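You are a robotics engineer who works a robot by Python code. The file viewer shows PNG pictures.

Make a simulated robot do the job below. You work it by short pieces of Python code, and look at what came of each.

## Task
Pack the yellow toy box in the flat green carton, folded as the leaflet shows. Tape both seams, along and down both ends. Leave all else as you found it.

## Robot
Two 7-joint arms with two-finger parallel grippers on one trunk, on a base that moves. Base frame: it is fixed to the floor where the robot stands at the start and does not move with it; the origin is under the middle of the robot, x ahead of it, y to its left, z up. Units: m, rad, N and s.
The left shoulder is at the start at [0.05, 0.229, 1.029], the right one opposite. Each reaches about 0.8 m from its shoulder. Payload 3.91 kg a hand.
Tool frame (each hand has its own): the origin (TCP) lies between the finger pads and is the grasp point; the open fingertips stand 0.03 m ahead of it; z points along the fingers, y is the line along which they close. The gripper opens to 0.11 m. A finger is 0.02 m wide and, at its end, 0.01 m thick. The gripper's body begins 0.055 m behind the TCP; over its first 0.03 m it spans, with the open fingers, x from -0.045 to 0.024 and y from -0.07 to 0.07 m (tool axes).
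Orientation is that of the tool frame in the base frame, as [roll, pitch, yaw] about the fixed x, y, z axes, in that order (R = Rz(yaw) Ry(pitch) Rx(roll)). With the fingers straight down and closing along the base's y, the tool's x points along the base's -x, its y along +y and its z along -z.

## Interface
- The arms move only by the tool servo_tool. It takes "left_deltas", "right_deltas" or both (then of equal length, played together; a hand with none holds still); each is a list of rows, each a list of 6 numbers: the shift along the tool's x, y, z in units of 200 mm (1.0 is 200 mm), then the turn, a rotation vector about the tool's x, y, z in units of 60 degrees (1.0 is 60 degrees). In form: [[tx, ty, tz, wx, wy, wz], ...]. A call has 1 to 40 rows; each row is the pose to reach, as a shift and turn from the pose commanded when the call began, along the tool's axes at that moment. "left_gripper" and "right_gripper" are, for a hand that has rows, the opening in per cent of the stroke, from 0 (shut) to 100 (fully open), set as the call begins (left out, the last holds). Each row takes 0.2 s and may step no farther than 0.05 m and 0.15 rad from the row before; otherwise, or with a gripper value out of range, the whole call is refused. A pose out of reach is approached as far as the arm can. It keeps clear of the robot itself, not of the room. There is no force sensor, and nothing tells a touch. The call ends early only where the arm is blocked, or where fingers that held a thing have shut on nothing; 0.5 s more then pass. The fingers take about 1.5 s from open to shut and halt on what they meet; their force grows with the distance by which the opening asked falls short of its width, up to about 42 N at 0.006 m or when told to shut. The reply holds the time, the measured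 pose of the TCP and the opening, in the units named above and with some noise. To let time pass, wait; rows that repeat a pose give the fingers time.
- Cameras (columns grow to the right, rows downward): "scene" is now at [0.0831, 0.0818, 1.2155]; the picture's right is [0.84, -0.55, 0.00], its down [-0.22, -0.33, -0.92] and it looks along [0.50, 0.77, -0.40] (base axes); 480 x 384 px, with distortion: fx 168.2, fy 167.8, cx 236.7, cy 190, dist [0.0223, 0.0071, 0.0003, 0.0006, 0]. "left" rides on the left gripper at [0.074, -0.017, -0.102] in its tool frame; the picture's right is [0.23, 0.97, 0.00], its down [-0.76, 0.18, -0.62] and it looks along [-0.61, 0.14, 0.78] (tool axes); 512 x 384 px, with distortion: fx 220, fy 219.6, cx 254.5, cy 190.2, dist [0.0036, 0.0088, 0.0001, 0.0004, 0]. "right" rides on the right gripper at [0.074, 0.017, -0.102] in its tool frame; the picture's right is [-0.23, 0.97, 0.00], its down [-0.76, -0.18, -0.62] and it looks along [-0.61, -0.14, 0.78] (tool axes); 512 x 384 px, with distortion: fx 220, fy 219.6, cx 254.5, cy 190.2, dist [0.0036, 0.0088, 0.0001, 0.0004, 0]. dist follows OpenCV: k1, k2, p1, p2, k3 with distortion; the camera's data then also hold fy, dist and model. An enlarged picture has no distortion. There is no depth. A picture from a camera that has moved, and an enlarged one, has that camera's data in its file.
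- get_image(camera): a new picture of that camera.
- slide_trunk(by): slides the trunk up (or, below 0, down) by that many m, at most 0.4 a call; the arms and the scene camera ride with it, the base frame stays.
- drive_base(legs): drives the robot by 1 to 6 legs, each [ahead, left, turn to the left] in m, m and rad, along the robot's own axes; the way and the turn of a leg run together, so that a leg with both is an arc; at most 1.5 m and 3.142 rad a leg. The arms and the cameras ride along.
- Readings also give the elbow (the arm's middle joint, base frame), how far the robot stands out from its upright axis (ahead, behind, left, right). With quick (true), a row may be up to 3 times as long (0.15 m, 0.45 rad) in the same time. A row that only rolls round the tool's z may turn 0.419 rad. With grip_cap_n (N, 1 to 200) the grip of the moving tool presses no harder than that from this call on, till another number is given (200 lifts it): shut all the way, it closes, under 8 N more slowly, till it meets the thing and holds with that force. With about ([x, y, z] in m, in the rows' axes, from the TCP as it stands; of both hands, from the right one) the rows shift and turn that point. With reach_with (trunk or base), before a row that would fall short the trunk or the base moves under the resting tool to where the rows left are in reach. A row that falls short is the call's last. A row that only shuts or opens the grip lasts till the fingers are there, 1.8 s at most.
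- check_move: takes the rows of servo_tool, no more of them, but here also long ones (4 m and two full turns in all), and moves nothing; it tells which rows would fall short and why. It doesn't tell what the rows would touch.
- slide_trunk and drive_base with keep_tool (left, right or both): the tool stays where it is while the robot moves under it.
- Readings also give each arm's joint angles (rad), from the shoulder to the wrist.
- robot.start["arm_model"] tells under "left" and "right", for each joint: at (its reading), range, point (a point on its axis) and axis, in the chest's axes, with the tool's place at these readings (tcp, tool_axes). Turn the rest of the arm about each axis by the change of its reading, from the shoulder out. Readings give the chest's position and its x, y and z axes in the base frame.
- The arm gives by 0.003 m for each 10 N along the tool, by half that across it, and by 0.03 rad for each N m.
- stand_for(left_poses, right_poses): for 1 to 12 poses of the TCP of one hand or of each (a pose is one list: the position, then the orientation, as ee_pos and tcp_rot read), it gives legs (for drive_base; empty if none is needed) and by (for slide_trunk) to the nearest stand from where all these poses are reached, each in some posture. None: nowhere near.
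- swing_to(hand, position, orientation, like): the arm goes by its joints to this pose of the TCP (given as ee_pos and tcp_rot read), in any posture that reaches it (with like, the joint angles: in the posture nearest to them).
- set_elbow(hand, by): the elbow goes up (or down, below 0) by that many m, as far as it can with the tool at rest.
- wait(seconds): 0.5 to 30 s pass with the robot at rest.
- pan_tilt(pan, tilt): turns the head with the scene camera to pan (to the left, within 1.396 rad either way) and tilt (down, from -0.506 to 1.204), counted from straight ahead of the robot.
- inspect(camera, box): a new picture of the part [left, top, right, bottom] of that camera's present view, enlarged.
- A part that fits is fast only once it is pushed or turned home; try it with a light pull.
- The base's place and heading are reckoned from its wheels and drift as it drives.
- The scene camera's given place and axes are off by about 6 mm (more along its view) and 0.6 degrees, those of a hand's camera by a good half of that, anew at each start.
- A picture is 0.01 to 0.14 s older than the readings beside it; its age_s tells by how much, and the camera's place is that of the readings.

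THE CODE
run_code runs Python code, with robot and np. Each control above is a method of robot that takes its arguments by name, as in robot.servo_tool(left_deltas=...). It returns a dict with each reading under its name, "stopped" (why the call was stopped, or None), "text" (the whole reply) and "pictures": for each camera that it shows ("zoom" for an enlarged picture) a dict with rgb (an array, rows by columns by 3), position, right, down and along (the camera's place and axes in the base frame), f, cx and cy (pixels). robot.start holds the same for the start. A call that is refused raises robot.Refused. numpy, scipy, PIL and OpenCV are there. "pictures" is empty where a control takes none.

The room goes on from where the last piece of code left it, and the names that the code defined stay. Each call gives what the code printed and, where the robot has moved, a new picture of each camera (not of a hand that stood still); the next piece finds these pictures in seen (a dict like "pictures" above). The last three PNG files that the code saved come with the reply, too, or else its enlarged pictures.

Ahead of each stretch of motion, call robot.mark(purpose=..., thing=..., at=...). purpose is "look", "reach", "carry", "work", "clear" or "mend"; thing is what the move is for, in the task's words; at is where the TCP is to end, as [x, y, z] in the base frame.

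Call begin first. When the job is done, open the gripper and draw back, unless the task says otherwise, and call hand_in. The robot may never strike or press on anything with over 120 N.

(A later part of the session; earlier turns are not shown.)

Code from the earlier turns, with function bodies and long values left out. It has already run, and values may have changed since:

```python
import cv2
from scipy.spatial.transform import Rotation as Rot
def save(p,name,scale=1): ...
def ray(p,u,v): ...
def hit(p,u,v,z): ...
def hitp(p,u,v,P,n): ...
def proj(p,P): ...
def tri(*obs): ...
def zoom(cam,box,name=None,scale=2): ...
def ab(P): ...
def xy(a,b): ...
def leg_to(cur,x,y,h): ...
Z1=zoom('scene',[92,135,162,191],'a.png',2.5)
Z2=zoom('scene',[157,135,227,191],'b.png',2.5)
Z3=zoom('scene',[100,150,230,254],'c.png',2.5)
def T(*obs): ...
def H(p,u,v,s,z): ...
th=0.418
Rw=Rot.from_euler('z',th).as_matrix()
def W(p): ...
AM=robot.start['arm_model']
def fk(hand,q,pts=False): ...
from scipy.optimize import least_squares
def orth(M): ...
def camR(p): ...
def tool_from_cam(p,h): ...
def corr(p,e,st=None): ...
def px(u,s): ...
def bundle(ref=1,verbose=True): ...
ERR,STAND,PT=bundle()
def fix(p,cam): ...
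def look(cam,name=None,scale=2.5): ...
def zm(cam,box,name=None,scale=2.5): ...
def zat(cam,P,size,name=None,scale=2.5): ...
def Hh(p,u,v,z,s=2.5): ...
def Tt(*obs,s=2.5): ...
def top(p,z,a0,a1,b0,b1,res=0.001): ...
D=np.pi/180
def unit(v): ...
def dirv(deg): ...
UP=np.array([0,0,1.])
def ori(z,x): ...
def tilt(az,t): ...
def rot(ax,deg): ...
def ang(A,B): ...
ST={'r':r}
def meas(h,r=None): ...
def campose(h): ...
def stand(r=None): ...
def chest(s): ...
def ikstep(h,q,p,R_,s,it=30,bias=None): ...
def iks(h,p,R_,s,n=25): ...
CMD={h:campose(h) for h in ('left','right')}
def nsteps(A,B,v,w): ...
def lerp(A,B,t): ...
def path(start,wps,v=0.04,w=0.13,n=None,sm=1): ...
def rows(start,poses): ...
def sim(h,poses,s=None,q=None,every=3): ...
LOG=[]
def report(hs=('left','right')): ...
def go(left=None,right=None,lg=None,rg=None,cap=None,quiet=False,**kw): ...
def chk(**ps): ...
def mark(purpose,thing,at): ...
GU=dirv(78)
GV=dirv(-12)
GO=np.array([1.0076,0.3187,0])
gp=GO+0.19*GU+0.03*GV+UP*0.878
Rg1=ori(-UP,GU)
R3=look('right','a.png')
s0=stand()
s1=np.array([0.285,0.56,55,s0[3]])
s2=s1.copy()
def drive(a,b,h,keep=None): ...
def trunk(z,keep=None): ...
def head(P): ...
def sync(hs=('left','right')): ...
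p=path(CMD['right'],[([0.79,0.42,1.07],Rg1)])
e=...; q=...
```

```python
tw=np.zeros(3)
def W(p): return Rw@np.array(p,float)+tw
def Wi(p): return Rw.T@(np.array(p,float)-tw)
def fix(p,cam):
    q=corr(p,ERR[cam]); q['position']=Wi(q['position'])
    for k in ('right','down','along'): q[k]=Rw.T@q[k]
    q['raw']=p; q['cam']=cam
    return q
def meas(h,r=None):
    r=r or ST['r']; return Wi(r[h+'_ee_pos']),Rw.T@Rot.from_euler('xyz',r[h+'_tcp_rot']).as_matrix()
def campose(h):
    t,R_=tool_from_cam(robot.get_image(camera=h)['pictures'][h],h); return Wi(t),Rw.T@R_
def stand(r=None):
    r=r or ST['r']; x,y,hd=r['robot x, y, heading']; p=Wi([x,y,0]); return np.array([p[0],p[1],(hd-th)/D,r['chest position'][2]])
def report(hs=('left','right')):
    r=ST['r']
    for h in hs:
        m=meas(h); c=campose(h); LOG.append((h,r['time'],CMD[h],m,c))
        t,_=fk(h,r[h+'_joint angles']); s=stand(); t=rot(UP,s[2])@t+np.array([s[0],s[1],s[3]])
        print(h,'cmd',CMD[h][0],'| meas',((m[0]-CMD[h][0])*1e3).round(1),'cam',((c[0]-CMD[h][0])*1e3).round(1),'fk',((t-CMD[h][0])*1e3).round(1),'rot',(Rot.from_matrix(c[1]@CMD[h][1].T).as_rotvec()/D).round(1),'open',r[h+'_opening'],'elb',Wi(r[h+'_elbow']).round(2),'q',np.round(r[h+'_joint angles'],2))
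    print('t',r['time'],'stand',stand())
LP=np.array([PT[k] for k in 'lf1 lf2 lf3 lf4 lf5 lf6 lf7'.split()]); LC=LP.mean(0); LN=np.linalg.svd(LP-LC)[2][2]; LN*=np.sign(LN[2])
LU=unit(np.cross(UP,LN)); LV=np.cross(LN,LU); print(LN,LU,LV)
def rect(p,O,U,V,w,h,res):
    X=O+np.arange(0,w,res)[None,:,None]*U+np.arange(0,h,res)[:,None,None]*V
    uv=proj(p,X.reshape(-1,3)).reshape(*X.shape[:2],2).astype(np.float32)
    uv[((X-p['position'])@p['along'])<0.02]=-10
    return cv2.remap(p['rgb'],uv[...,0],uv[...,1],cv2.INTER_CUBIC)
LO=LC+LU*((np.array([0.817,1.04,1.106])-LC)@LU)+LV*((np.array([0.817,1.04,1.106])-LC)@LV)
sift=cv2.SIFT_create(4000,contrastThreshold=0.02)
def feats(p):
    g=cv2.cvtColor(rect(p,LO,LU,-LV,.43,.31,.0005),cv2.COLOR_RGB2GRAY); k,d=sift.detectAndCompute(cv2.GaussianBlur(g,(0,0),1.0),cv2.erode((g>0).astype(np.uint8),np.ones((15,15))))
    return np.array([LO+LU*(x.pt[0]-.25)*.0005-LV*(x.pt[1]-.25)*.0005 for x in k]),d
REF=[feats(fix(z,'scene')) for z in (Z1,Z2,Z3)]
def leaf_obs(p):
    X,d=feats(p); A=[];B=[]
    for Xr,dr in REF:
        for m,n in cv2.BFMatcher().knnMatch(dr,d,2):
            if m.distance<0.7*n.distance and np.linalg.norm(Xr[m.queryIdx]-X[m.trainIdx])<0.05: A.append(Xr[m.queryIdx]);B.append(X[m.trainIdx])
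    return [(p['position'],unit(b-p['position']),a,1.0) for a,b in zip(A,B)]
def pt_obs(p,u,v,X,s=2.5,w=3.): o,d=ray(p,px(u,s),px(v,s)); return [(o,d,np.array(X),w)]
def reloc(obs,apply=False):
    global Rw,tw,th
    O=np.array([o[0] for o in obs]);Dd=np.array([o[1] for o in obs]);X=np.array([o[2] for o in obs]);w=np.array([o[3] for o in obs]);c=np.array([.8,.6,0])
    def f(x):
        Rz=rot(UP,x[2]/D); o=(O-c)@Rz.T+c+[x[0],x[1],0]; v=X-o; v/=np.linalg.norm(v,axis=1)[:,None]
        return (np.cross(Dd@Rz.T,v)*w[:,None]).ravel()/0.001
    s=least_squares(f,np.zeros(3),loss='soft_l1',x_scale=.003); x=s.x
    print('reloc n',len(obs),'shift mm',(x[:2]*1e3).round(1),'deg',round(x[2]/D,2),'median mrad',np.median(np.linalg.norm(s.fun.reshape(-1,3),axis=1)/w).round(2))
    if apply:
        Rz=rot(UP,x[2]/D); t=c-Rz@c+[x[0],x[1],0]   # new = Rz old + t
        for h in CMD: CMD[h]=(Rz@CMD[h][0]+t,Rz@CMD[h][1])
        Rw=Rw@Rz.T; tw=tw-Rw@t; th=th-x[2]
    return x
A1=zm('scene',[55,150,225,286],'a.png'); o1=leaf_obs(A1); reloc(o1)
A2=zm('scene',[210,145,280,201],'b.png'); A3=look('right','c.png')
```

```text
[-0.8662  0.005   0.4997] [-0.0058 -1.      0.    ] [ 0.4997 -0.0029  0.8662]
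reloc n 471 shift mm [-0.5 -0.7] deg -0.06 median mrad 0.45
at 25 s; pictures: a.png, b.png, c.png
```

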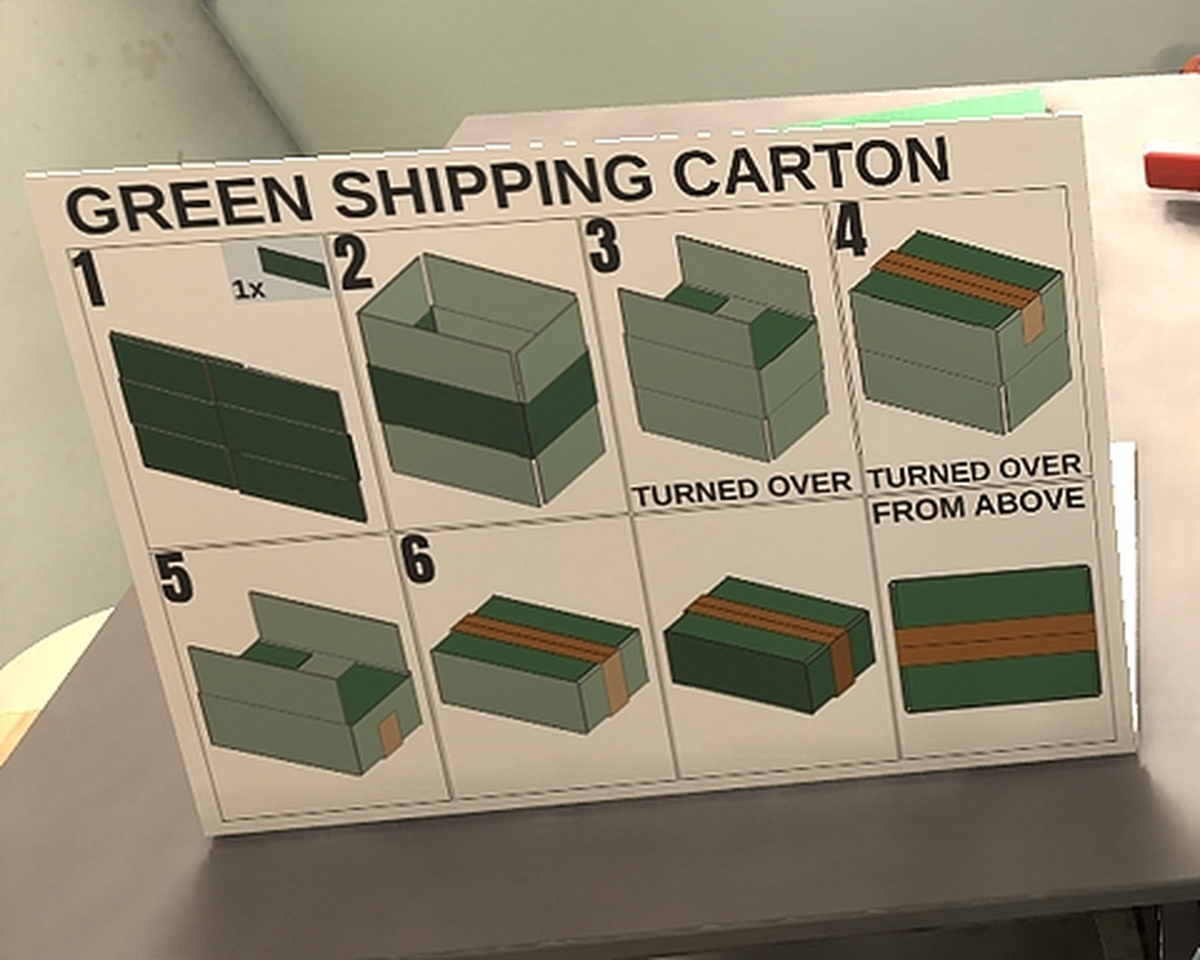

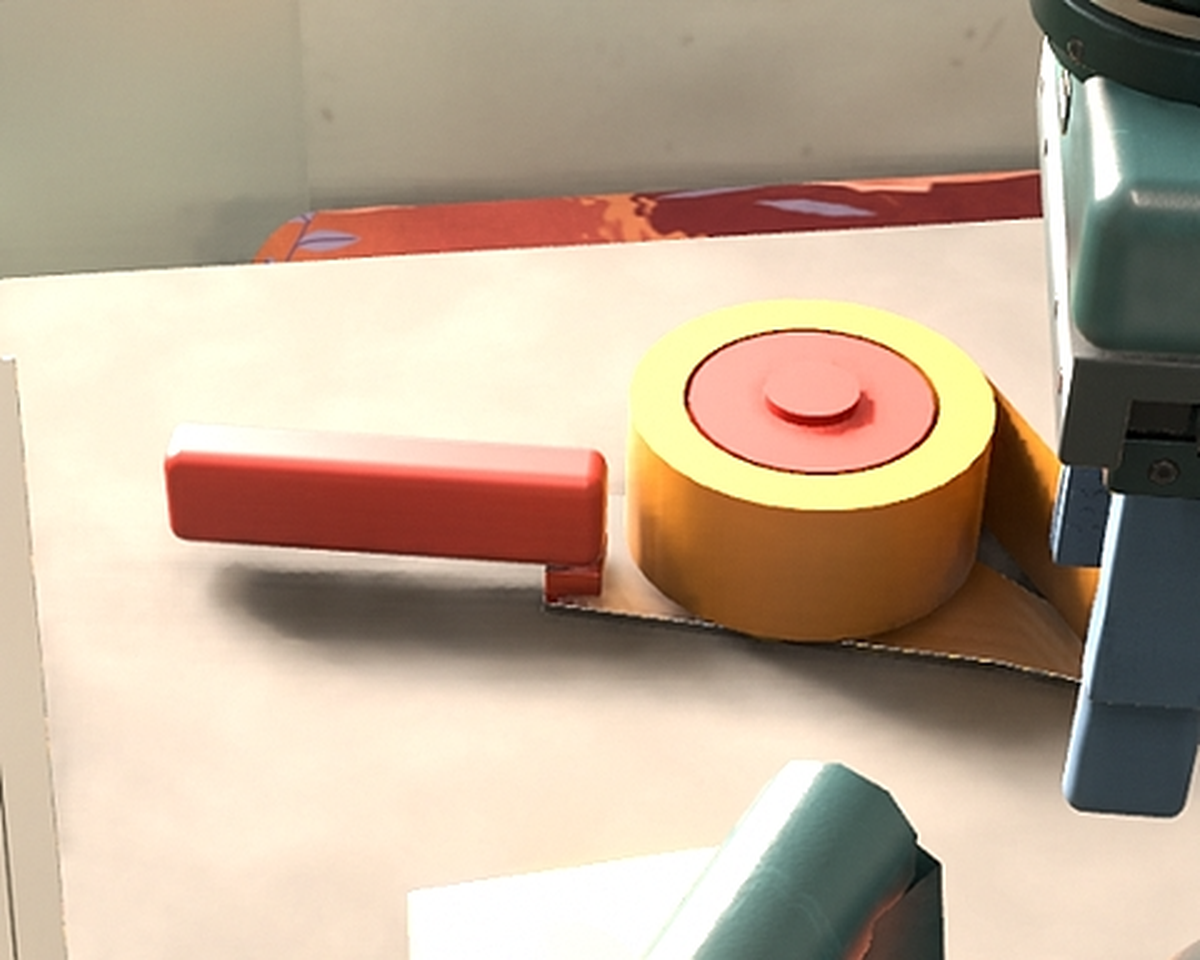

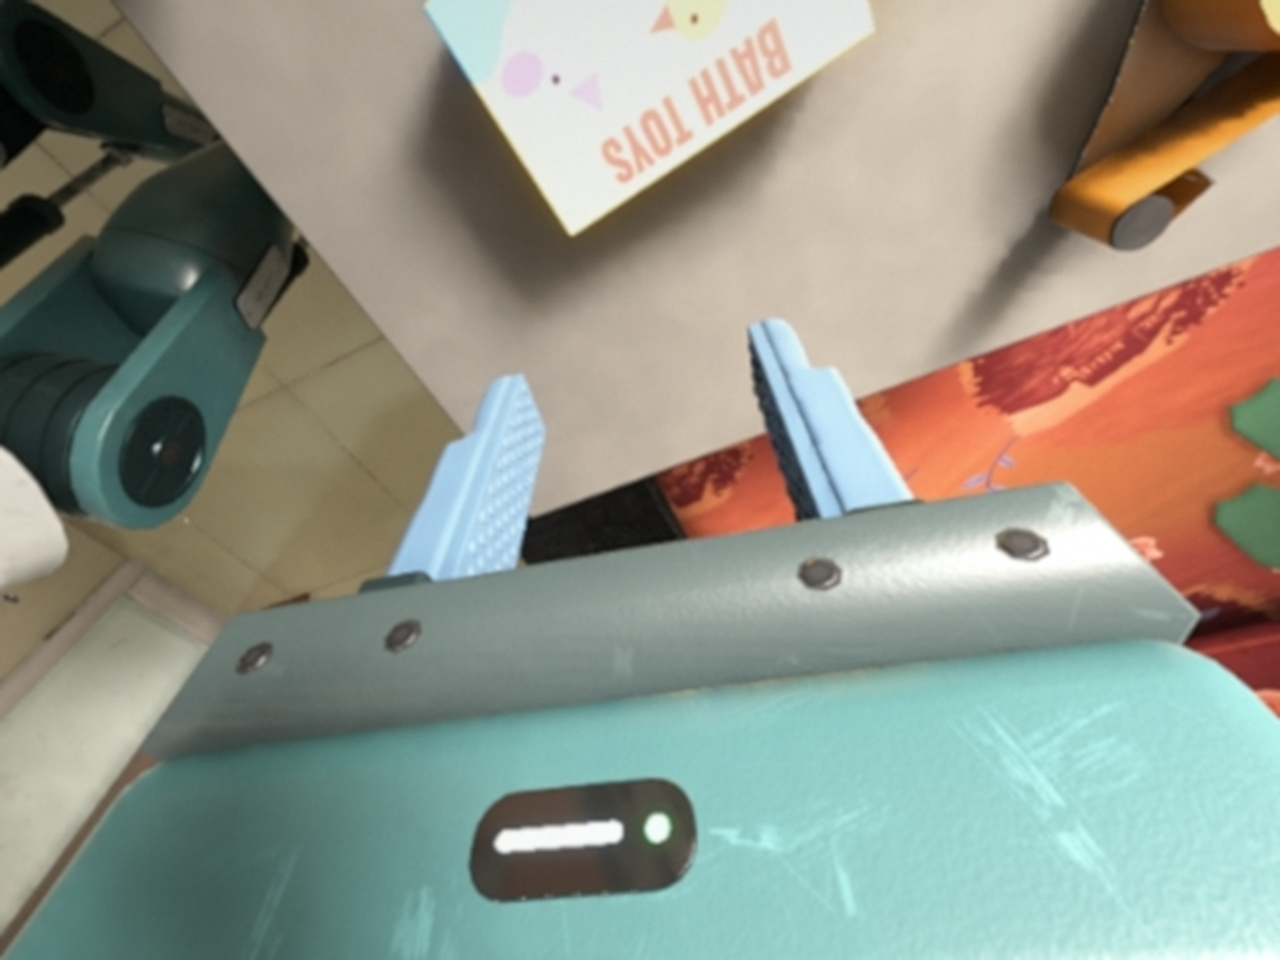

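```python
for n,(u,v) in dict(toyNR=(572,236),toyFR=(876,30),pig=(556,79),roller=(1142,222)).items(): print(n,(Hh(A3,u,v,PT[n][2])-PT[n])*1e3)
print((Hh(A2,812,387,PT['hub'][2])-PT['hub'])*1e3,(Hh(A2,543,602,PT['plate'][2])-PT['plate'])*1e3, A2['position'])
gp=GO+0.195*GU+0.031*GV+UP*0.881
p=path(CMD['right'],[(gp+[-0.04,0,0.11],Rg1),(gp+UP*.065,Rg1)]); p2=path(p[-1],[(gp,Rg1)],v=0.02); sim('right',p+p2); chk(right=p+p2)
mark('reach','tape gun',gp)
go(right=p)
B1=look('right','a.png'); B2=zat('scene',gp+UP*.03,0.35,'b.png')
```

```text
toyNR [0.232  2.2058 0.    ]
toyFR [-0.3078  2.0184  0.    ]
pig [-0.5185  2.289   0.    ]
roller [-1.9525  3.7906  0.    ]
[3.3813 0.2455 0.    ] [1.3839 0.6644 0.    ] [0.3923 0.5746 1.3882]
0 [0.824 0.431 1.059] q [ 2.14  2.16 -1.8   2.15 -1.7   1.95 -0.4 ] elb [0.65 0.21 1.14] wr [0.82 0.43 1.25] 
3 [0.925 0.465 1.027] q [ 2.16  1.88 -2.03  1.74 -1.72  1.71 -0.51] elb [0.71 0.25 1.18] wr [0.92 0.46 1.22] 
6 [1.024 0.497 0.992] q [ 2.08  1.48 -2.3   1.2  -1.45  1.38 -0.71] elb [0.78 0.33 1.24] wr [1.02 0.5  1.18] 
9 [1.078 0.503 0.93 ] q [ 1.64  1.17 -2.33  0.68 -0.98  1.18 -1.02] elb [0.81 0.42 1.22] wr [1.08 0.5  1.12] 
12 [1.078 0.503 0.881] q [ 1.41  1.08 -2.28  0.52 -0.83  1.12 -1.11] elb [0.81 0.45 1.19] wr [1.08 0.5  1.07] 
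right every row is in reach
EXTRA {"right joints allow a turn about the tool's z of": [4.014, -1.92]}
right cmd [1.0785 0.503  0.946 ] | meas [1.1 3.  2.3] cam [1.5 1.  0.7] fk [0.8 4.6 1.4] rot [ 0.1  0.1 -0.3] open 0.0597 elb [0.8  0.41 1.22] q [ 1.56  1.21 -2.04  0.69 -1.19  1.27 -0.97]
t 27.6 stand [ 0.2842  0.5631 55.1758  1.23  ]
at 28 s; pictures: scene, right, a.png, b.png
```

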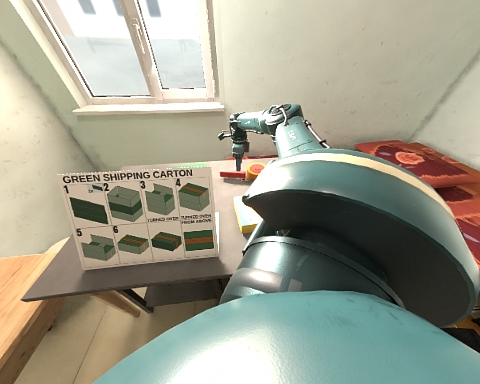

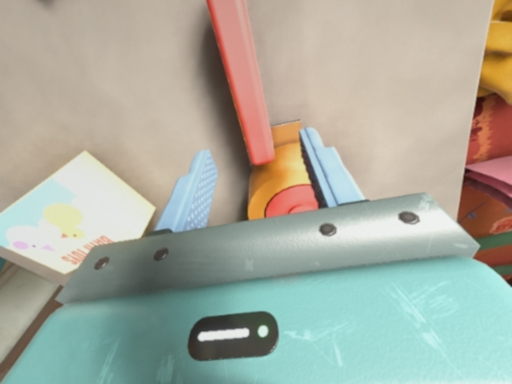

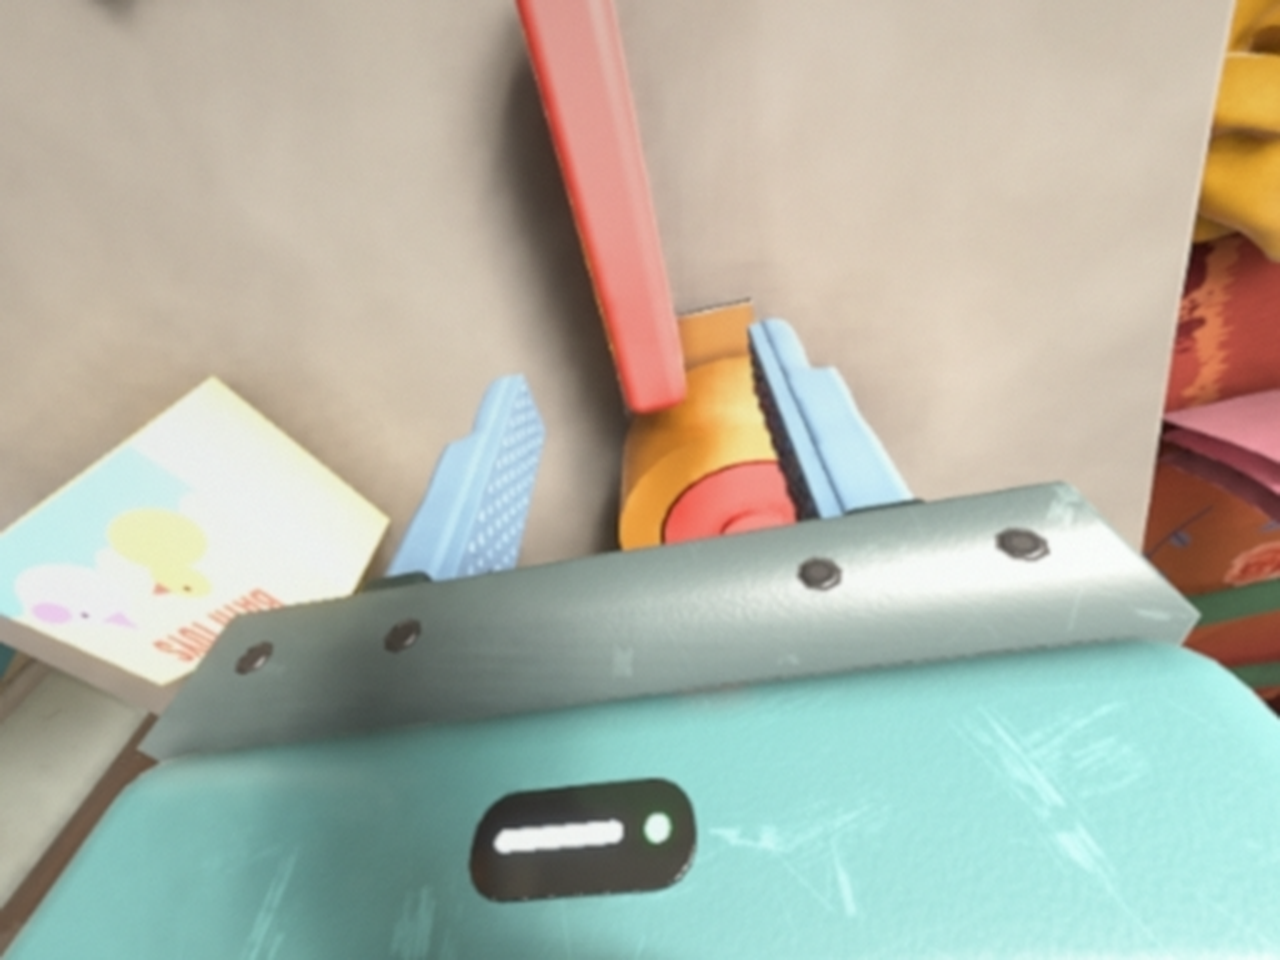

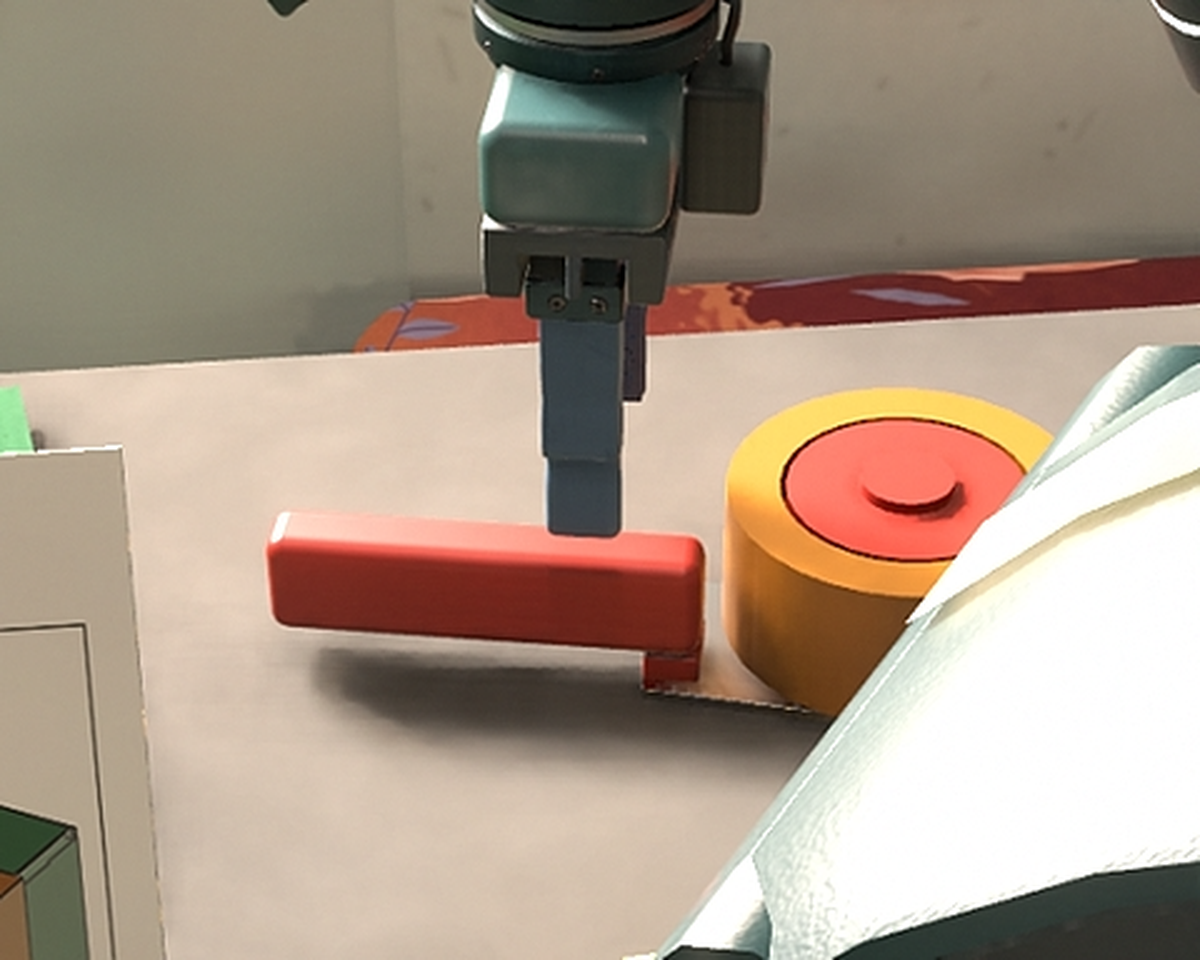

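```python
def guv(X): return np.array([(X-GO)@GU,(X-GO)@GV,X[2]])
for u,v in [(516,0),(628,398),(612,0),(686,392)]: print(guv(Hh(B1,u,v,.884)))
print(guv(Hh(B1,751,298,.842)), Hh(B1,212,376,.889)-PT['toyFL'],Hh(B1,391,521,.89)-PT['toyFR'])
print(guv(Tt((B1,634,408),(B2,695,559))[0]))
sW=np.array([0.285,0.45,20,1.22])
def gunpose(O,u,v,ug=0.255):
    w=np.cross(v,u); return O+ug*u+0.031*v, ori(-u,w)
Cc=np.array([0.735,0.39,0]); e=dirv(110)  # e: toward the first (left) end
def gs(s,z,al): 
    u=UP*np.cos(al*D)+e*np.sin(al*D); v=e*np.cos(al*D)-UP*np.sin(al*D); return gunpose(Cc+e*s+UP*z,u,v)
for zt_ in (1.01,0.94):
  for zs in (1.22,1.28):
    sW[3]=zs
    pk=gunpose(np.array([1.07,0.42,0.869]),dirv(240),dirv(150))
    q=ikstep('right',[1.2,0.6,-1.9,1.0,-1.2,1.4,-0.7],*pk,sW,100); print('top',zt_,'shoulder',zs,'pick',q[0].round(2),q[1],q[2][3])
    pp=path(pk,[(pk[0]+UP*.2,pk[1]),gs(0,zt_+.08,0),gs(.15,zt_+.03,15),gs(.13,zt_-.06,20),gs(.13,zt_+.013,15),gs(-.13,zt_+.013,-45),gs(-.13,zt_-.06,-55)])
    sim('right',pp,sW,q[0],every=5)
```

```text
1.3 ] wr [0.85 0.67 1.35] SHORT 0.618
43 [0.845 0.088 1.122] q [ 1.63 -0.4  -2.57  0.03 -0.5   2.01  0.22] elb [0.63 0.47 1.28] wr [0.85 0.67 1.31] SHORT 0.638
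top 0.94 shoulder 1.22 pick [ 0.45  0.96 -0.95  0.81  0.21  1.11 -2.31] 9.448422933249432e-05 [0.5828 0.0547 1.053 ]
0 [0.916 0.215 0.909] q [ 0.43  1.08 -0.92  1.01  0.24  1.01 -2.29] elb [0.57 0.03 1.08] wr [0.82 0.05 0.91] 
5 [0.901 0.23  1.084] q [ 0.5   1.55 -0.85  1.64  0.27  0.6  -1.98] elb [ 0.54 -0.03  1.21] wr [0.8  0.07 1.11] 
10 [0.828 0.308 1.163] q [-0.05  2.33 -0.18  2.12 -0.32  0.23 -0.56] elb [0.52 0.05 1.43] wr [0.73 0.2  1.29] 
15 [0.755 0.387 1.242] q [-0.2   2.56  0.46  1.91 -0.67  1.1   0.51] elb [0.53 0.12 1.48] wr [0.72 0.35 1.43] 
19 [0.699 0.488 1.252] q [-0.92  2.56  1.44  1.7  -1.03  1.77  1.21] elb [0.69 0.19 1.34] wr [0.71 0.47 1.44] SHORT 0.040
20 [0.686 0.524 1.24 ] q [-0.93  2.56  1.44  1.69 -1.05  1.73  1.33] elb [0.69 0.19 1.33] wr [0.71 0.47 1.44] SHORT 0.096
21 [0.673 0.56  1.228] q [-1.12  2.56  1.66  1.7  -1.19  1.81  1.49] elb [0.66 0.18 1.39] wr [0.72 0.47 1.43] SHORT 0.148
22 [0.661 0.593 1.215] q [-1.14  2.56  1.66  1.69 -1.22  1.79  1.59] elb [0.67 0.18 1.38] wr [0.72 0.48 1.42] SHORT 0.200
23 [0.653 0.615 1.192] q [-0.89  2.56  1.28  1.89 -1.06  1.47  1.44] elb [0.69 0.19 1.33] wr [0.68 0.49 1.38] SHORT 0.170
24 [0.651 0.621 1.157] q [-1.15  2.56  1.52  2.   -1.25  1.61  1.41] elb [0.7  0.19 1.33] wr [0.66 0.49 1.34] SHORT 0.158
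25 [0.651 0.62  1.133] q [-1.15  2.56  1.46  2.02 -1.27  1.57  1.41] elb [0.7  0.19 1.33] wr [0.66 0.49 1.32] SHORT 0.159
26 [0.654 0.614 1.144] q [-1.15  2.56  1.49  2.01 -1.26  1.6   1.4 ] elb [0.7  0.19 1.33] wr [0.66 0.49 1.33] SHORT 0.152
27 [0.658 0.601 1.172] q [-1.15  2.56  1.55  1.97 -1.23  1.65  1.39] elb [0.7  0.19 1.33] wr [0.66 0.49 1.35] SHORT 0.134
28 [0.668 0.575 1.186] q [-0.91  2.56  1.29  1.87 -1.07  1.5   1.39] elb [0.69 0.19 1.33] wr [0.69 0.49 1.38] SHORT 0.124
29 [0.68  0.54  1.187] q [-1.15  2.56  1.58  1.85 -1.2   1.7   1.39] elb [0.67 0.18 1.38] wr [0.68 0.48 1.37] SHORT 0.072
30 [0.694 0.503 1.184] q [-1.15  2.56  1.56  1.85 -1.18  1.7   1.29] elb [0.69 0.19 1.33] wr [0.69 0.49 1.37] SHORT 0.017
35 [0.762 0.316 1.17 ] q [-1.15  1.9   1.49  1.86 -1.06  1.6   0.69] elb [0.61 0.02 1.27] wr [0.78 0.25 1.35] 
40 [0.828 0.134 1.15 ] q [-1.15  1.74  1.29  1.2  -0.79  1.82 -0.05] elb [ 0.58 -0.01  1.24] wr [0.87 0.01 1.29] 
43 [0.845 0.088 1.052] q [-1.15  2.    0.39  0.77 -0.09  1.81 -0.68] elb [0.63 0.03 1.26] wr [ 0.9  -0.06  1.16] 
top 0.94 shoulder 1.28 pick [ 0.63  0.6  -0.89  0.08 -0.01  1.48 -2.3 ] 0.003193499714235307 [0.614  0.143  1.0722]
0 [0.916 0.215 0.909] q [ 0.69  0.61 -0.91  0.03 -0.03  1.53 -2.25] elb [0.63 0.16 1.09] wr [0.84 0.04 0.9 ] SHORT 0.018
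1 [0.916 0.215 0.949] q [ 0.75  0.64 -0.92  0.03 -0.05  1.57 -2.2 ] elb [0.64 0.15 1.1 ] wr [0.85 0.03 0.92] SHORT 0.039
2 [0.916 0.215 0.989] q [ 0.81  0.67 -0.94  0.03 -0.07  1.6  -2.14] elb [0.65 0.15 1.11] wr [0.87 0.02 0.95] SHORT 0.058
3 [0.916 0.215 1.028] q [ 0.89  0.7  -0.97  0.03 -0.1   1.63 -2.07] elb [0.66 0.14 1.13] wr [0.89 0.02 0.99] SHORT 0.075
4 [0.912 0.219 1.062] q [ 0.96  0.72 -1.    0.03 -0.13  1.64 -2.  ] elb [0.67 0.14 1.15] wr [0.91 0.01 1.02] SHORT 0.095
5 [0.901 0.23  1.084] q [ 1.04  0.73 -1.07  0.03 -0.2   1.62 -1.9 ] elb [0.68 0.14 1.17] wr [0.92 0.01 1.05] SHORT 0.124
6 [0.887 0.246 1.1  ] q [ 1.13  0.73 -1.15  0.03 -0.29  1.59 -1.77] elb [0.69 0.15 1.18] wr [0.94 0.02 1.09] SHORT 0.156
7 [0.872 0.261 1.116] q [ 1.24  0.72 -1.25  0.03 -0.39  1.57 -1.61] elb [0.7  0.15 1.21] wr [0.96 0.03 1.13] SHORT 0.184
8 [0.857 0.277 1.132] q [ 1.36  0.69 -1.37  0.03 -0.52  1.57 -1.42] elb [0.7  0.16 1.23] wr [0.98 0.05 1.18] SHORT 0.209
9 [0.843 0.293 1.148] q [ 1.5   0.64 -1.49  0.03 -0.65  1.59 -1.2 ] elb [0.71 0.18 1.26] wr [1.   0.09 1.25] SHORT 0.228
10 [0.828 0.308 1.163] q [ 1.63  0.55 -1.61  0.03 -0.79  1.63 -0.97] elb [0.72 0.21 1.29] wr [1.01 0.14 1.31] SHORT 0.241
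11 [0.813 0.324 1.179] q [ 1.73  0.45 -1.71  0.03 -0.91  1.69 -0.74] elb [0.72 0.24 1.32] wr [1.01 0.2  1.37] SHORT 0.247
12 [0.799 0.34  1.195] q [ 1.81  0.33 -1.78  0.03 -1.    1.77 -0.53] elb [0.71 0.27 1.35] wr [1.01 0.27 1.41] SHORT 0.246
13 [0.784 0.355 1.211] q [ 1.87  0.22 -1.83  0.03 -1.07  1.86 -0.35] elb [0.7  0.31 1.36] wr [0.99 0.33 1.45] SHORT 0.240
14 [0.769 0.371 1.227] q [ 1.91  0.12 -1.87  0.03 -1.12  1.95 -0.2 ] elb [0.69 0.33 1.38] wr [0.97 0.39 1.48] SHORT 0.231
15 [0.755 0.387 1.242] q [ 1.94  0.03 -2.57  0.03 -0.48  2.01 -0.07] elb [0.69 0.35 1.38] wr [0.95 0.44 1.49] SHORT 0.218
16 [0.74  0.403 1.258] q [ 1.94 -0.05 -2.57  0.03 -0.51  2.01  0.04] elb [0.68 0.38 1.38] wr [0.94 0.48 1.49] SHORT 0.208
17 [0.726 0.423 1.268] q [ 1.93 -0.13 -2.57  0.03 -0.52  2.01  0.15] elb [0.67 0.4  1.37] wr [0.92 0.53 1.49] SHORT 0.202
18 [0.712 0.453 1.263] q [ 1.92 -0.23 -2.57  0.03 -0.53  2.01  0.25] elb [0.65 0.43 1.37] wr [0.89 0.58 1.47] SHORT 0.197
19 [0.699 0.488 1.252] q [ 1.9  -0.34 -2.57  0.03 -0.54  2.01  0.35] elb [0.63 0.45 1.36] wr [0.85 0.64 1.46] SHORT 0.186
20 [0.686 0.524 1.24 ] q [ 1.88 -0.4  -2.57  0.03 -0.54  2.01  0.41] elb [0.62 0.47 1.35] wr [0.83 0.66 1.44] SHORT 0.173
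21 [0.673 0.56  1.228] q [ 1.86 -0.4  -2.57  0.03 -0.52  2.01  0.43] elb [0.62 0.47 1.34] wr [0.83 0.67 1.43] SHORT 0.166
22 [0.661 0.593 1.215] q [ 1.83 -0.4  -2.57  0.03 -0.51  2.01  0.44] elb [0.62 0.47 1.34] wr [0.84 0.67 1.42] SHORT 0.169
23 [0.653 0.615 1.192] q [ 1.79 -0.4  -2.57  0.03 -0.52  2.01  0.45] elb [0.63 0.47 1.32] wr [0.84 0.67 1.39] SHORT 0.177
24 [0.651 0.621 1.157] q [ 1.72 -0.4  -2.57  0.03 -0.56  2.01  0.45] elb [0.63 0.47 1.3 ] wr [0.85 0.67 1.35] SHORT 0.185
25 [0.651 0.62  1.133] q [ 1.67 -0.4  -2.57  0.03 -0.6   2.01  0.46] elb [0.63 0.47 1.29] wr [0.85 0.67 1.33] SHORT 0.188
26 [0.654 0.614 1.144] q [ 1.69 -0.4  -2.57  0.03 -0.59  2.01  0.45] elb [0.63 0.47 1.3 ] wr [0.85 0.67 1.34] SHORT 0.184
27 [0.658 0.601 1.172] q [ 1.75 -0.4  -2.57  0.03 -0.56  2.01  0.44] elb [0.63 0.47 1.31] wr [0.85 0.67 1.37] SHORT 0.176
28 [0.668 0.575 1.186] q [ 1.78 -0.4  -2.57  0.03 -0.54  2.01  0.43] elb [0.63 0.47 1.32] wr [0.84 0.67 1.39] SHORT 0.170
29 [0.68  0.54  1.187] q [ 1.78 -0.4  -2.57  0.03 -0.54  2.01  0.43] elb [0.63 0.47 1.32] wr [0.84 0.67 1.39] SHORT 0.174
30 [0.694 0.503 1.184] q [ 1.77 -0.4  -2.57  0.03 -0.55  2.01  0.42] elb [0.63 0.47 1.32] wr [0.84 0.67 1.38] SHORT 0.189
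31 [0.708 0.465 1.181] q [ 1.77 -0.4  -2.57  0.03 -0.55  2.01  0.41] elb [0.63 0.47 1.32] wr [0.84 0.67 1.38] SHORT 0.214
32 [0.721 0.428 1.178] q [ 1.76 -0.4  -2.57  0.03 -0.55  2.01  0.39] elb [0.63 0.47 1.32] wr [0.84 0.67 1.38] SHORT 0.245
33 [0.735 0.391 1.175] q [ 1.76 -0.4  -2.57  0.03 -0.55  2.01  0.38] elb [0.63 0.47 1.32] wr [0.85 0.67 1.38] SHORT 0.280
34 [0.748 0.353 1.173] q [ 1.75 -0.4  -2.57  0.03 -0.56  2.01  0.37] elb [0.63 0.47 1.31] wr [0.85 0.67 1.37] SHORT 0.318
35 [0.762 0.316 1.17 ] q [ 1.74 -0.4  -2.57  0.03 -0.56  2.01  0.36] elb [0.63 0.47 1.31] wr [0.85 0.67 1.37] SHORT 0.358
36 [0.776 0.279 1.167] q [ 1.74 -0.4  -2.57  0.03 -0.56  2.01  0.35] elb [0.63 0.47 1.31] wr [0.85 0.67 1.36] SHORT 0.400
37 [0.789 0.241 1.164] q [ 1.73 -0.4  -2.57  0.03 -0.56  2.01  0.33] elb [0.63 0.47 1.31] wr [0.85 0.67 1.36] SHORT 0.442
38 [0.803 0.204 1.162] q [ 1.72 -0.4  -2.57  0.03 -0.56  2.01  0.32] elb [0.63 0.47 1.31] wr [0.85 0.67 1.36] SHORT 0.485
39 [0.816 0.167 1.159] q [ 1.71 -0.4  -2.57  0.03 -0.56  2.01  0.3 ] elb [0.63 0.47 1.3 ] wr [0.85 0.67 1.35] SHORT 0.529
40 [0.828 0.134 1.15 ] q [ 1.69 -0.4  -2.57  0.03 -0.56  2.01  0.28] elb [0.63 0.47 1.3 ] wr [0.85 0.67 1.34] SHORT 0.569
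41 [0.836 0.113 1.125] q [ 1.64 -0.4  -2.57  0.03 -0.55  2.01  0.25] elb [0.63 0.47 1.28] wr [0.85 0.67 1.31] SHORT 0.598
42 [0.841 0.1   1.09 ] q [ 1.57 -0.4  -2.57  0.03 -0.54  2.01  0.21] elb [0.63 0.47 1.26] wr [0.85 0.67 1.27] SHORT 0.619
43 [0.845 0.088 1.052] q [ 1.5  -0.4  -2.57  0.03 -0.53  2.01  0.15] elb [0.63 0.47 1.24] wr [0.85 0.67 1.23] SHORT 0.639
at 28 s; pictures: none, as the robot has not moved
```

```python
def rv(ax,a):
    x,y,z=ax; K=np.array([[0,-z,y],[z,0,-x],[-y,x,0]]); return np.eye(3)+np.sin(a)*K+(1-np.cos(a))*K@K
def pk1(w,p,q):
    p=p-w*(w@p); q=q-w*(w@q); return np.arctan2(w@np.cross(p,q),p@q)
def dec3(w1,w2,w3,R_):
    p=w3;q=R_@w3;c=w1@w2; al=(c*(w2@p)-w1@q)/(c*c-1); be=(c*(w1@q)-w2@p)/(c*c-1); n=np.cross(w1,w2)
    g2=max(0,(1-al*al-be*be-2*al*be*c)/(n@n)); out=[]
    for g in (np.sqrt(g2),-np.sqrt(g2)):
        z=al*w1+be*w2+g*n; t2=pk1(w2,p,z); t1=pk1(w1,z,q); R3=(rv(w1,t1)@rv(w2,t2)).T@R_
        out.append(np.array([t1,t2,pk1(w3,w2,R3@w2)]))
    return out
def swiv_frame(h,d):
    dn=unit(-UP+d*d[2]); return dn,np.cross(d,dn)*(1 if h=='left' else -1)
def swivel(h,q):
    P=fk(h,q,True)[2]; d=unit(P[5]-P[1]); dn,ou=swiv_frame(h,d); v=P[3]-P[1]; return np.arctan2(v@ou,v@dn)/D
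def aik(h,p,R_,s,psi):
    m=AM[h]; A=[unit(a) for a in m['axis']]; P=np.array(m['point']); at=np.array(m['at']); rg=np.array(m['range'])
    c,C=chest(s); p=C.T@(np.array(p)-c); R_=C.T@R_; Wp=p-R_[:,2]*0.19; S=P[1]; L=np.linalg.norm(Wp-S)
    u=P[5]-P[3]; v=S-P[3]; hh=A[3]@(u-v); u=u-A[3]*(A[3]@u); v=v-A[3]*(A[3]@v)
    cs=(u@u+v@v-(L*L-hh*hh))/(2*np.linalg.norm(u)*np.linalg.norm(v))
    if abs(cs)>1: return []
    wrap=lambda q:(q+np.pi)%(2*np.pi)-np.pi
    q4=max(wrap(at[3]+pk1(A[3],u,v)+sg*np.arccos(cs)) for sg in (1,-1)); R4=rv(A[3],q4-at[3])
    d0=unit(R4@(P[5]-P[3])+P[3]-S); d=unit(Wp-S); dn,ou=swiv_frame(h,d)
    R123=ori(d,dn*np.cos(psi*D)+ou*np.sin(psi*D))@ori(d0,P[3]-S).T
    R567=(R123@R4).T@R_@np.array(m['tool_axes']); out=[]
    for a in dec3(*A[:3],R123):
        for b in dec3(*A[4:],R567):
            q=wrap(np.r_[at[:3]+a,q4,at[4:]+b]); out.append((np.minimum(q-rg[:,0],rg[:,1]-q).min(),q))
    return out
def feas(h,p,R_,s,lab='',mg=0.05):
    sg=1 if h=='right' else -1; ok=[]
    for psi in range(0,200,10):
        o=[x for x in aik(h,p,R_,s,psi) if x[1][5]*sg>0 and x[0]>mg and x[1][2]<0.3]
        if o: ok.append((psi,*max(o,key=lambda x:x[0])))
    if not ok: print(lab,np.round(p,2),'NONE'); return
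    b=max(ok,key=lambda x:x[1]); print(lab,np.round(p,2),'psi',ok[0][0],ok[-1][0],'' if len(ok)==(ok[-1][0]-ok[0][0])/10+1 else 'gaps','best',b[0],round(b[1],2),b[2].round(2))
for u,v in [(516,0),(628,398),(612,0),(686,392)]: print(guv(Hh(B1,u,v,.884)))
print(guv(Hh(B1,751,298,.842)), Hh(B1,212,376,.889)-PT['toyFL'],Hh(B1,391,521,.89)-PT['toyFR'])
print('psi now',swivel('right',ST['r']['right_joint angles']),swivel('left',ST['r']['left_joint angles'])); feas('right',*CMD['right'],stand())
for sW in (np.array([0.285,0.45,20,1.27]),np.array([0.25,0.42,10,1.27])):
    print(sW)
    feas('right',*gunpose(np.array([1.05,0.42,0.869]),dirv(240),dirv(150)),sW,'pick')
    for zt_ in (1.01,0.94):
        for a in [(.15,zt_+.03,15),(.13,zt_-.06,20),(.13,zt_+.013,15),(0,zt_+.013,-15),(-.13,zt_+.013,-45),(-.13,zt_-.06,-55),(-.13,zt_-.06,-15)]: feas('right',*gs(*a),sW,str(np.round(a,2)))
```

```text
[0.2815 0.0228 0.884 ]
[0.1734 0.0225 0.884 ]
[0.2765 0.0442 0.884 ]
[0.1711 0.0427 0.884 ]
[0.1818 0.073  0.842 ] [ 0.0477  0.0079 -0.    ] [ 0.0475  0.0303 -0.0004]
psi now 116.0188085943829 78.69049096471906
 [1.08 0.5  0.95] psi 20 130  best 110 0.67 [ 1.46  1.24 -1.85  0.71 -1.3   1.3  -0.96]
[ 0.285  0.45  20.     1.27 ]
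pick [0.9  0.21 0.87] psi 30 170  best 30 0.56 [ 0.3   0.52  0.28  0.6  -1.05  1.38 -2.05]
[ 0.15  1.04 15.  ] [0.65 0.62 1.28] psi 110 170  best 140 0.31 [ 2.39 -0.09 -2.    1.3  -0.75  1.67  1.14]
[ 0.13  0.95 20.  ] [0.65 0.62 1.18] psi 100 160  best 130 0.29 [ 2.15 -0.11 -1.96  1.41 -0.99  1.62  1.32]
[ 0.13  1.02 15.  ] [0.66 0.6  1.26] psi 110 180  best 140 0.37 [ 2.39 -0.04 -2.03  1.41 -0.77  1.61  1.15]
[  0.     1.02 -15.  ] [0.75 0.36 1.28] psi 70 110  best 100 0.46 [ 2.45  1.   -2.07  1.82 -0.88  1.55  0.75]
[ -0.13   1.02 -45.  ] [0.83 0.12 1.23] psi 80 170 gaps best 140 0.29 [-0.48  2.2  -0.16  1.08 -0.04  1.72 -0.54]
[ -0.13   0.95 -55.  ] [0.84 0.09 1.12] psi 90 180 gaps best 110 0.13 [ 1.79  1.27 -2.13  0.78 -0.44  1.87 -0.49]
[ -0.13   0.95 -15.  ] [0.79 0.23 1.2 ] psi 70 140 gaps best 120 0.4 [-0.24  2.17  0.17  1.76 -0.75  1.31  0.19]
[ 0.15  0.97 15.  ] [0.65 0.62 1.21] psi 100 170  best 130 0.35 [ 2.21 -0.05 -1.93  1.43 -0.94  1.59  1.29]
[ 0.13  0.88 20.  ] [0.65 0.62 1.11] psi 90 160  best 120 0.3 [ 1.93 -0.1  -1.92  1.45 -1.2   1.6   1.42]
[ 0.13  0.95 15.  ] [0.66 0.6  1.19] psi 100 170  best 130 0.4 [ 2.2   0.   -1.97  1.52 -0.96  1.54  1.3 ]
[  0.     0.95 -15.  ] [0.75 0.36 1.21] psi 70 110  best 100 0.49 [ 2.31  1.08 -2.07  1.94 -1.02  1.42  0.77]
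[ -0.13   0.95 -45.  ] [0.83 0.12 1.16] psi 70 180 gaps best 140 0.42 [-0.59  2.12 -0.11  1.13 -0.09  1.59 -0.6 ]
[ -0.13   0.88 -55.  ] [0.84 0.09 1.05] psi 80 130  best 130 0.2 [ 1.66  1.17 -2.37  0.68 -0.21  1.79 -0.7 ]
[ -0.13   0.88 -15.  ] [0.79 0.23 1.13] psi 60 150 gaps best 120 0.48 [-0.37  2.09  0.17  1.82 -0.87  1.17  0.22]
[ 0.25  0.42 10.    1.27]
pick [0.9  0.21 0.87] NONE
[ 0.15  1.04 15.  ] [0.65 0.62 1.28] NONE
[ 0.13  0.95 20.  ] [0.65 0.62 1.18] NONE
[ 0.13  1.02 15.  ] [0.66 0.6  1.26] psi 110 130  best 120 0.09 [ 2.1  -0.31 -1.74  0.91 -1.11  1.86  1.  ]
[  0.     1.02 -15.  ] [0.75 0.36 1.28] psi 70 140  best 110 0.51 [ 2.24  0.62 -1.97  1.48 -0.83  1.5   0.6 ]
[ -0.13   1.02 -45.  ] [0.83 0.12 1.23] psi 90 150 gaps best 120 0.17 [ 2.03  0.8  -2.37  0.7  -0.29  1.84 -0.32]
[ -0.13   0.95 -55.  ] [0.84 0.09 1.12] NONE
[ -0.13   0.95 -15.  ] [0.79 0.23 1.2 ] psi 70 120  best 100 0.46 [ 2.05  0.88 -1.92  1.44 -1.03  1.55  0.35]
[ 0.15  0.97 15.  ] [0.65 0.62 1.21] psi 100 110  best 100 0.05 [ 1.86 -0.35 -1.53  0.93 -1.44  1.92  1.1 ]
[ 0.13  0.88 20.  ] [0.65 0.62 1.11] NONE
[ 0.13  0.95 15.  ] [0.66 0.6  1.19] psi 100 140  best 110 0.13 [ 1.92 -0.27 -1.68  1.05 -1.29  1.8   1.11]
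[  0.     0.95 -15.  ] [0.75 0.36 1.21] psi 60 130  best 110 0.57 [ 2.13  0.66 -1.99  1.6  -0.92  1.36  0.62]
[ -0.13   0.95 -45.  ] [0.83 0.12 1.16] psi 70 150 gaps best 110 0.26 [ 1.82  0.89 -2.08  0.77 -0.49  1.74 -0.32]
[ -0.13   0.88 -55.  ] [0.84 0.09 1.05] NONE
[ -0.13   0.88 -15.  ] [0.79 0.23 1.13] psi 60 120  best 100 0.58 [ 1.89  0.92 -1.89  1.51 -1.13  1.43  0.35]
at 28 s; pictures: none, as the robot has not moved
```

```python
def sim(h,poses,s=None,q=None,every=4):
    s=stand() if s is None else s; q=ST['r'][h+'_joint angles'] if q is None else q; ns=0
    for i,(p,R_) in enumerate(poses):
        q,e,P=ikstep(h,q,p,R_,s); ns+=e>1e-3
        if i%every==0 or i==len(poses)-1 or e>1e-3: print(i,p.round(3),'q',q.round(2),'psi',round(swivel(h,q)),'elb',P[3].round(2),'wr',P[5].round(2),'SHORT %.3f'%e if e>1e-3 else '')
        if ns>2: break
    ST['short']=ns
    return q
gp=GO+0.193*GU+0.032*GV+UP*0.880
PU=dirv(240);PV=dirv(150);PO=np.array([1.055,0.42,0]); pp_=PO+0.193*PU+0.032*PV+UP*0.880
pd=path(CMD['right'],[(gp,Rg1)],v=0.02)
wp=[(gp+UP*.04,Rg1)]
for t in np.linspace(0,1,7)[1:]:
    k=min(1,t*1.3); wp.append((gp+(pp_-gp)*k+UP*(0.08 if t<.9 else .05),rot(UP,-198*t)@Rg1))
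wp.append((pp_+UP*.02,wp[-1][1]))
pc=path(pd[-1],wp,v=0.025,w=0.125); print(len(pc)); sim('right',pd+pc); assert not ST['short']
go(right=pd,quiet=True); go(right=[CMD['right']],rg=0)
mark('carry','tape gun',pp_)
go(right=pc)
B3=look('right','a.png')
```

```text
31
0 [1.079 0.502 0.93 ] q [ 1.5   1.2  -2.04  0.67 -1.16  1.23 -0.99] psi 119 elb [0.81 0.42 1.21] wr [1.08 0.5  1.12] 
4 [1.078 0.5   0.903] q [ 1.41  1.16 -2.03  0.6  -1.08  1.18 -1.03] psi 123 elb [0.81 0.43 1.2 ] wr [1.08 0.5  1.09] 
8 [1.056 0.465 0.949] q [ 1.67  1.4  -2.08  0.93 -1.3   1.25 -0.5 ] psi 112 elb [0.79 0.36 1.23] wr [1.06 0.46 1.14] 
12 [1.029 0.422 0.96 ] q [ 1.77  1.6  -2.05  1.13 -1.46  1.32  0.03] psi 103 elb [0.76 0.3  1.22] wr [1.03 0.42 1.15] 
16 [1.001 0.379 0.96 ] q [ 1.79  1.77 -2.    1.27 -1.55  1.36  0.5 ] psi 98 elb [0.73 0.26 1.21] wr [1.   0.38 1.15] 
20 [0.974 0.336 0.96 ] q [ 1.78  1.92 -1.94  1.36 -1.61  1.39  0.95] psi 95 elb [0.7  0.23 1.2 ] wr [0.97 0.34 1.15] 
24 [0.948 0.296 0.96 ] q [ 1.77  2.05 -1.89  1.42 -1.64  1.41  1.38] psi 93 elb [0.66 0.21 1.2 ] wr [0.95 0.3  1.15] 
28 [0.932 0.271 0.959] q [ 1.76  2.12 -1.88  1.45 -1.66  1.42  1.82] psi 92 elb [0.64 0.2  1.2 ] wr [0.93 0.27 1.15] 
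32 [0.931 0.269 0.934] q [ 1.8   2.12 -1.97  1.42 -1.66  1.36  2.29] psi 94 elb [0.65 0.2  1.19] wr [0.93 0.27 1.12] 
34 [0.931 0.269 0.9  ] q [ 1.85  2.1  -2.1   1.38 -1.66  1.27  2.38] psi 98 elb [0.65 0.21 1.18] wr [0.93 0.27 1.09] 
EXTRA {"right joints allow a turn about the tool's z of": [4.189, -1.92]}
EXTRA {"right joints allow a turn about the tool's z of": [4.189, -1.92]}
right cmd [1.079  0.5008 0.88  ] | meas [ 1.5  0.7 -0.6] cam [1.  0.6 0.6] fk [1.  3.6 0.2] rot [ 0.1  0.2 -0.2] open 0.0216 elb [0.81 0.44 1.18] q [ 1.29  1.09 -1.98  0.48 -1.03  1.17 -1.09]
t 29.8 stand [ 0.2842  0.5631 55.1758  1.2299]
EXTRA {"right joints allow a turn about the tool's z of": [1.047, -4.887]}
EXTRA {"right joints allow a turn about the tool's z of": [0.524, -5.236]}
right cmd [0.9308 0.2689 0.9   ] | meas [0.3 0.4 1.1] cam [0.2 0.1 2.4] fk [-0.1  2.5  1.2] rot [-0.1  0.5  0.3] open 0.022 elb [0.65 0.2  1.18] q [ 1.84  2.09 -2.09  1.38 -1.65  1.27  2.38]
t 37.0 stand [ 0.2842  0.5631 55.1758  1.2297]
at 37 s; pictures: scene, right, a.png
```

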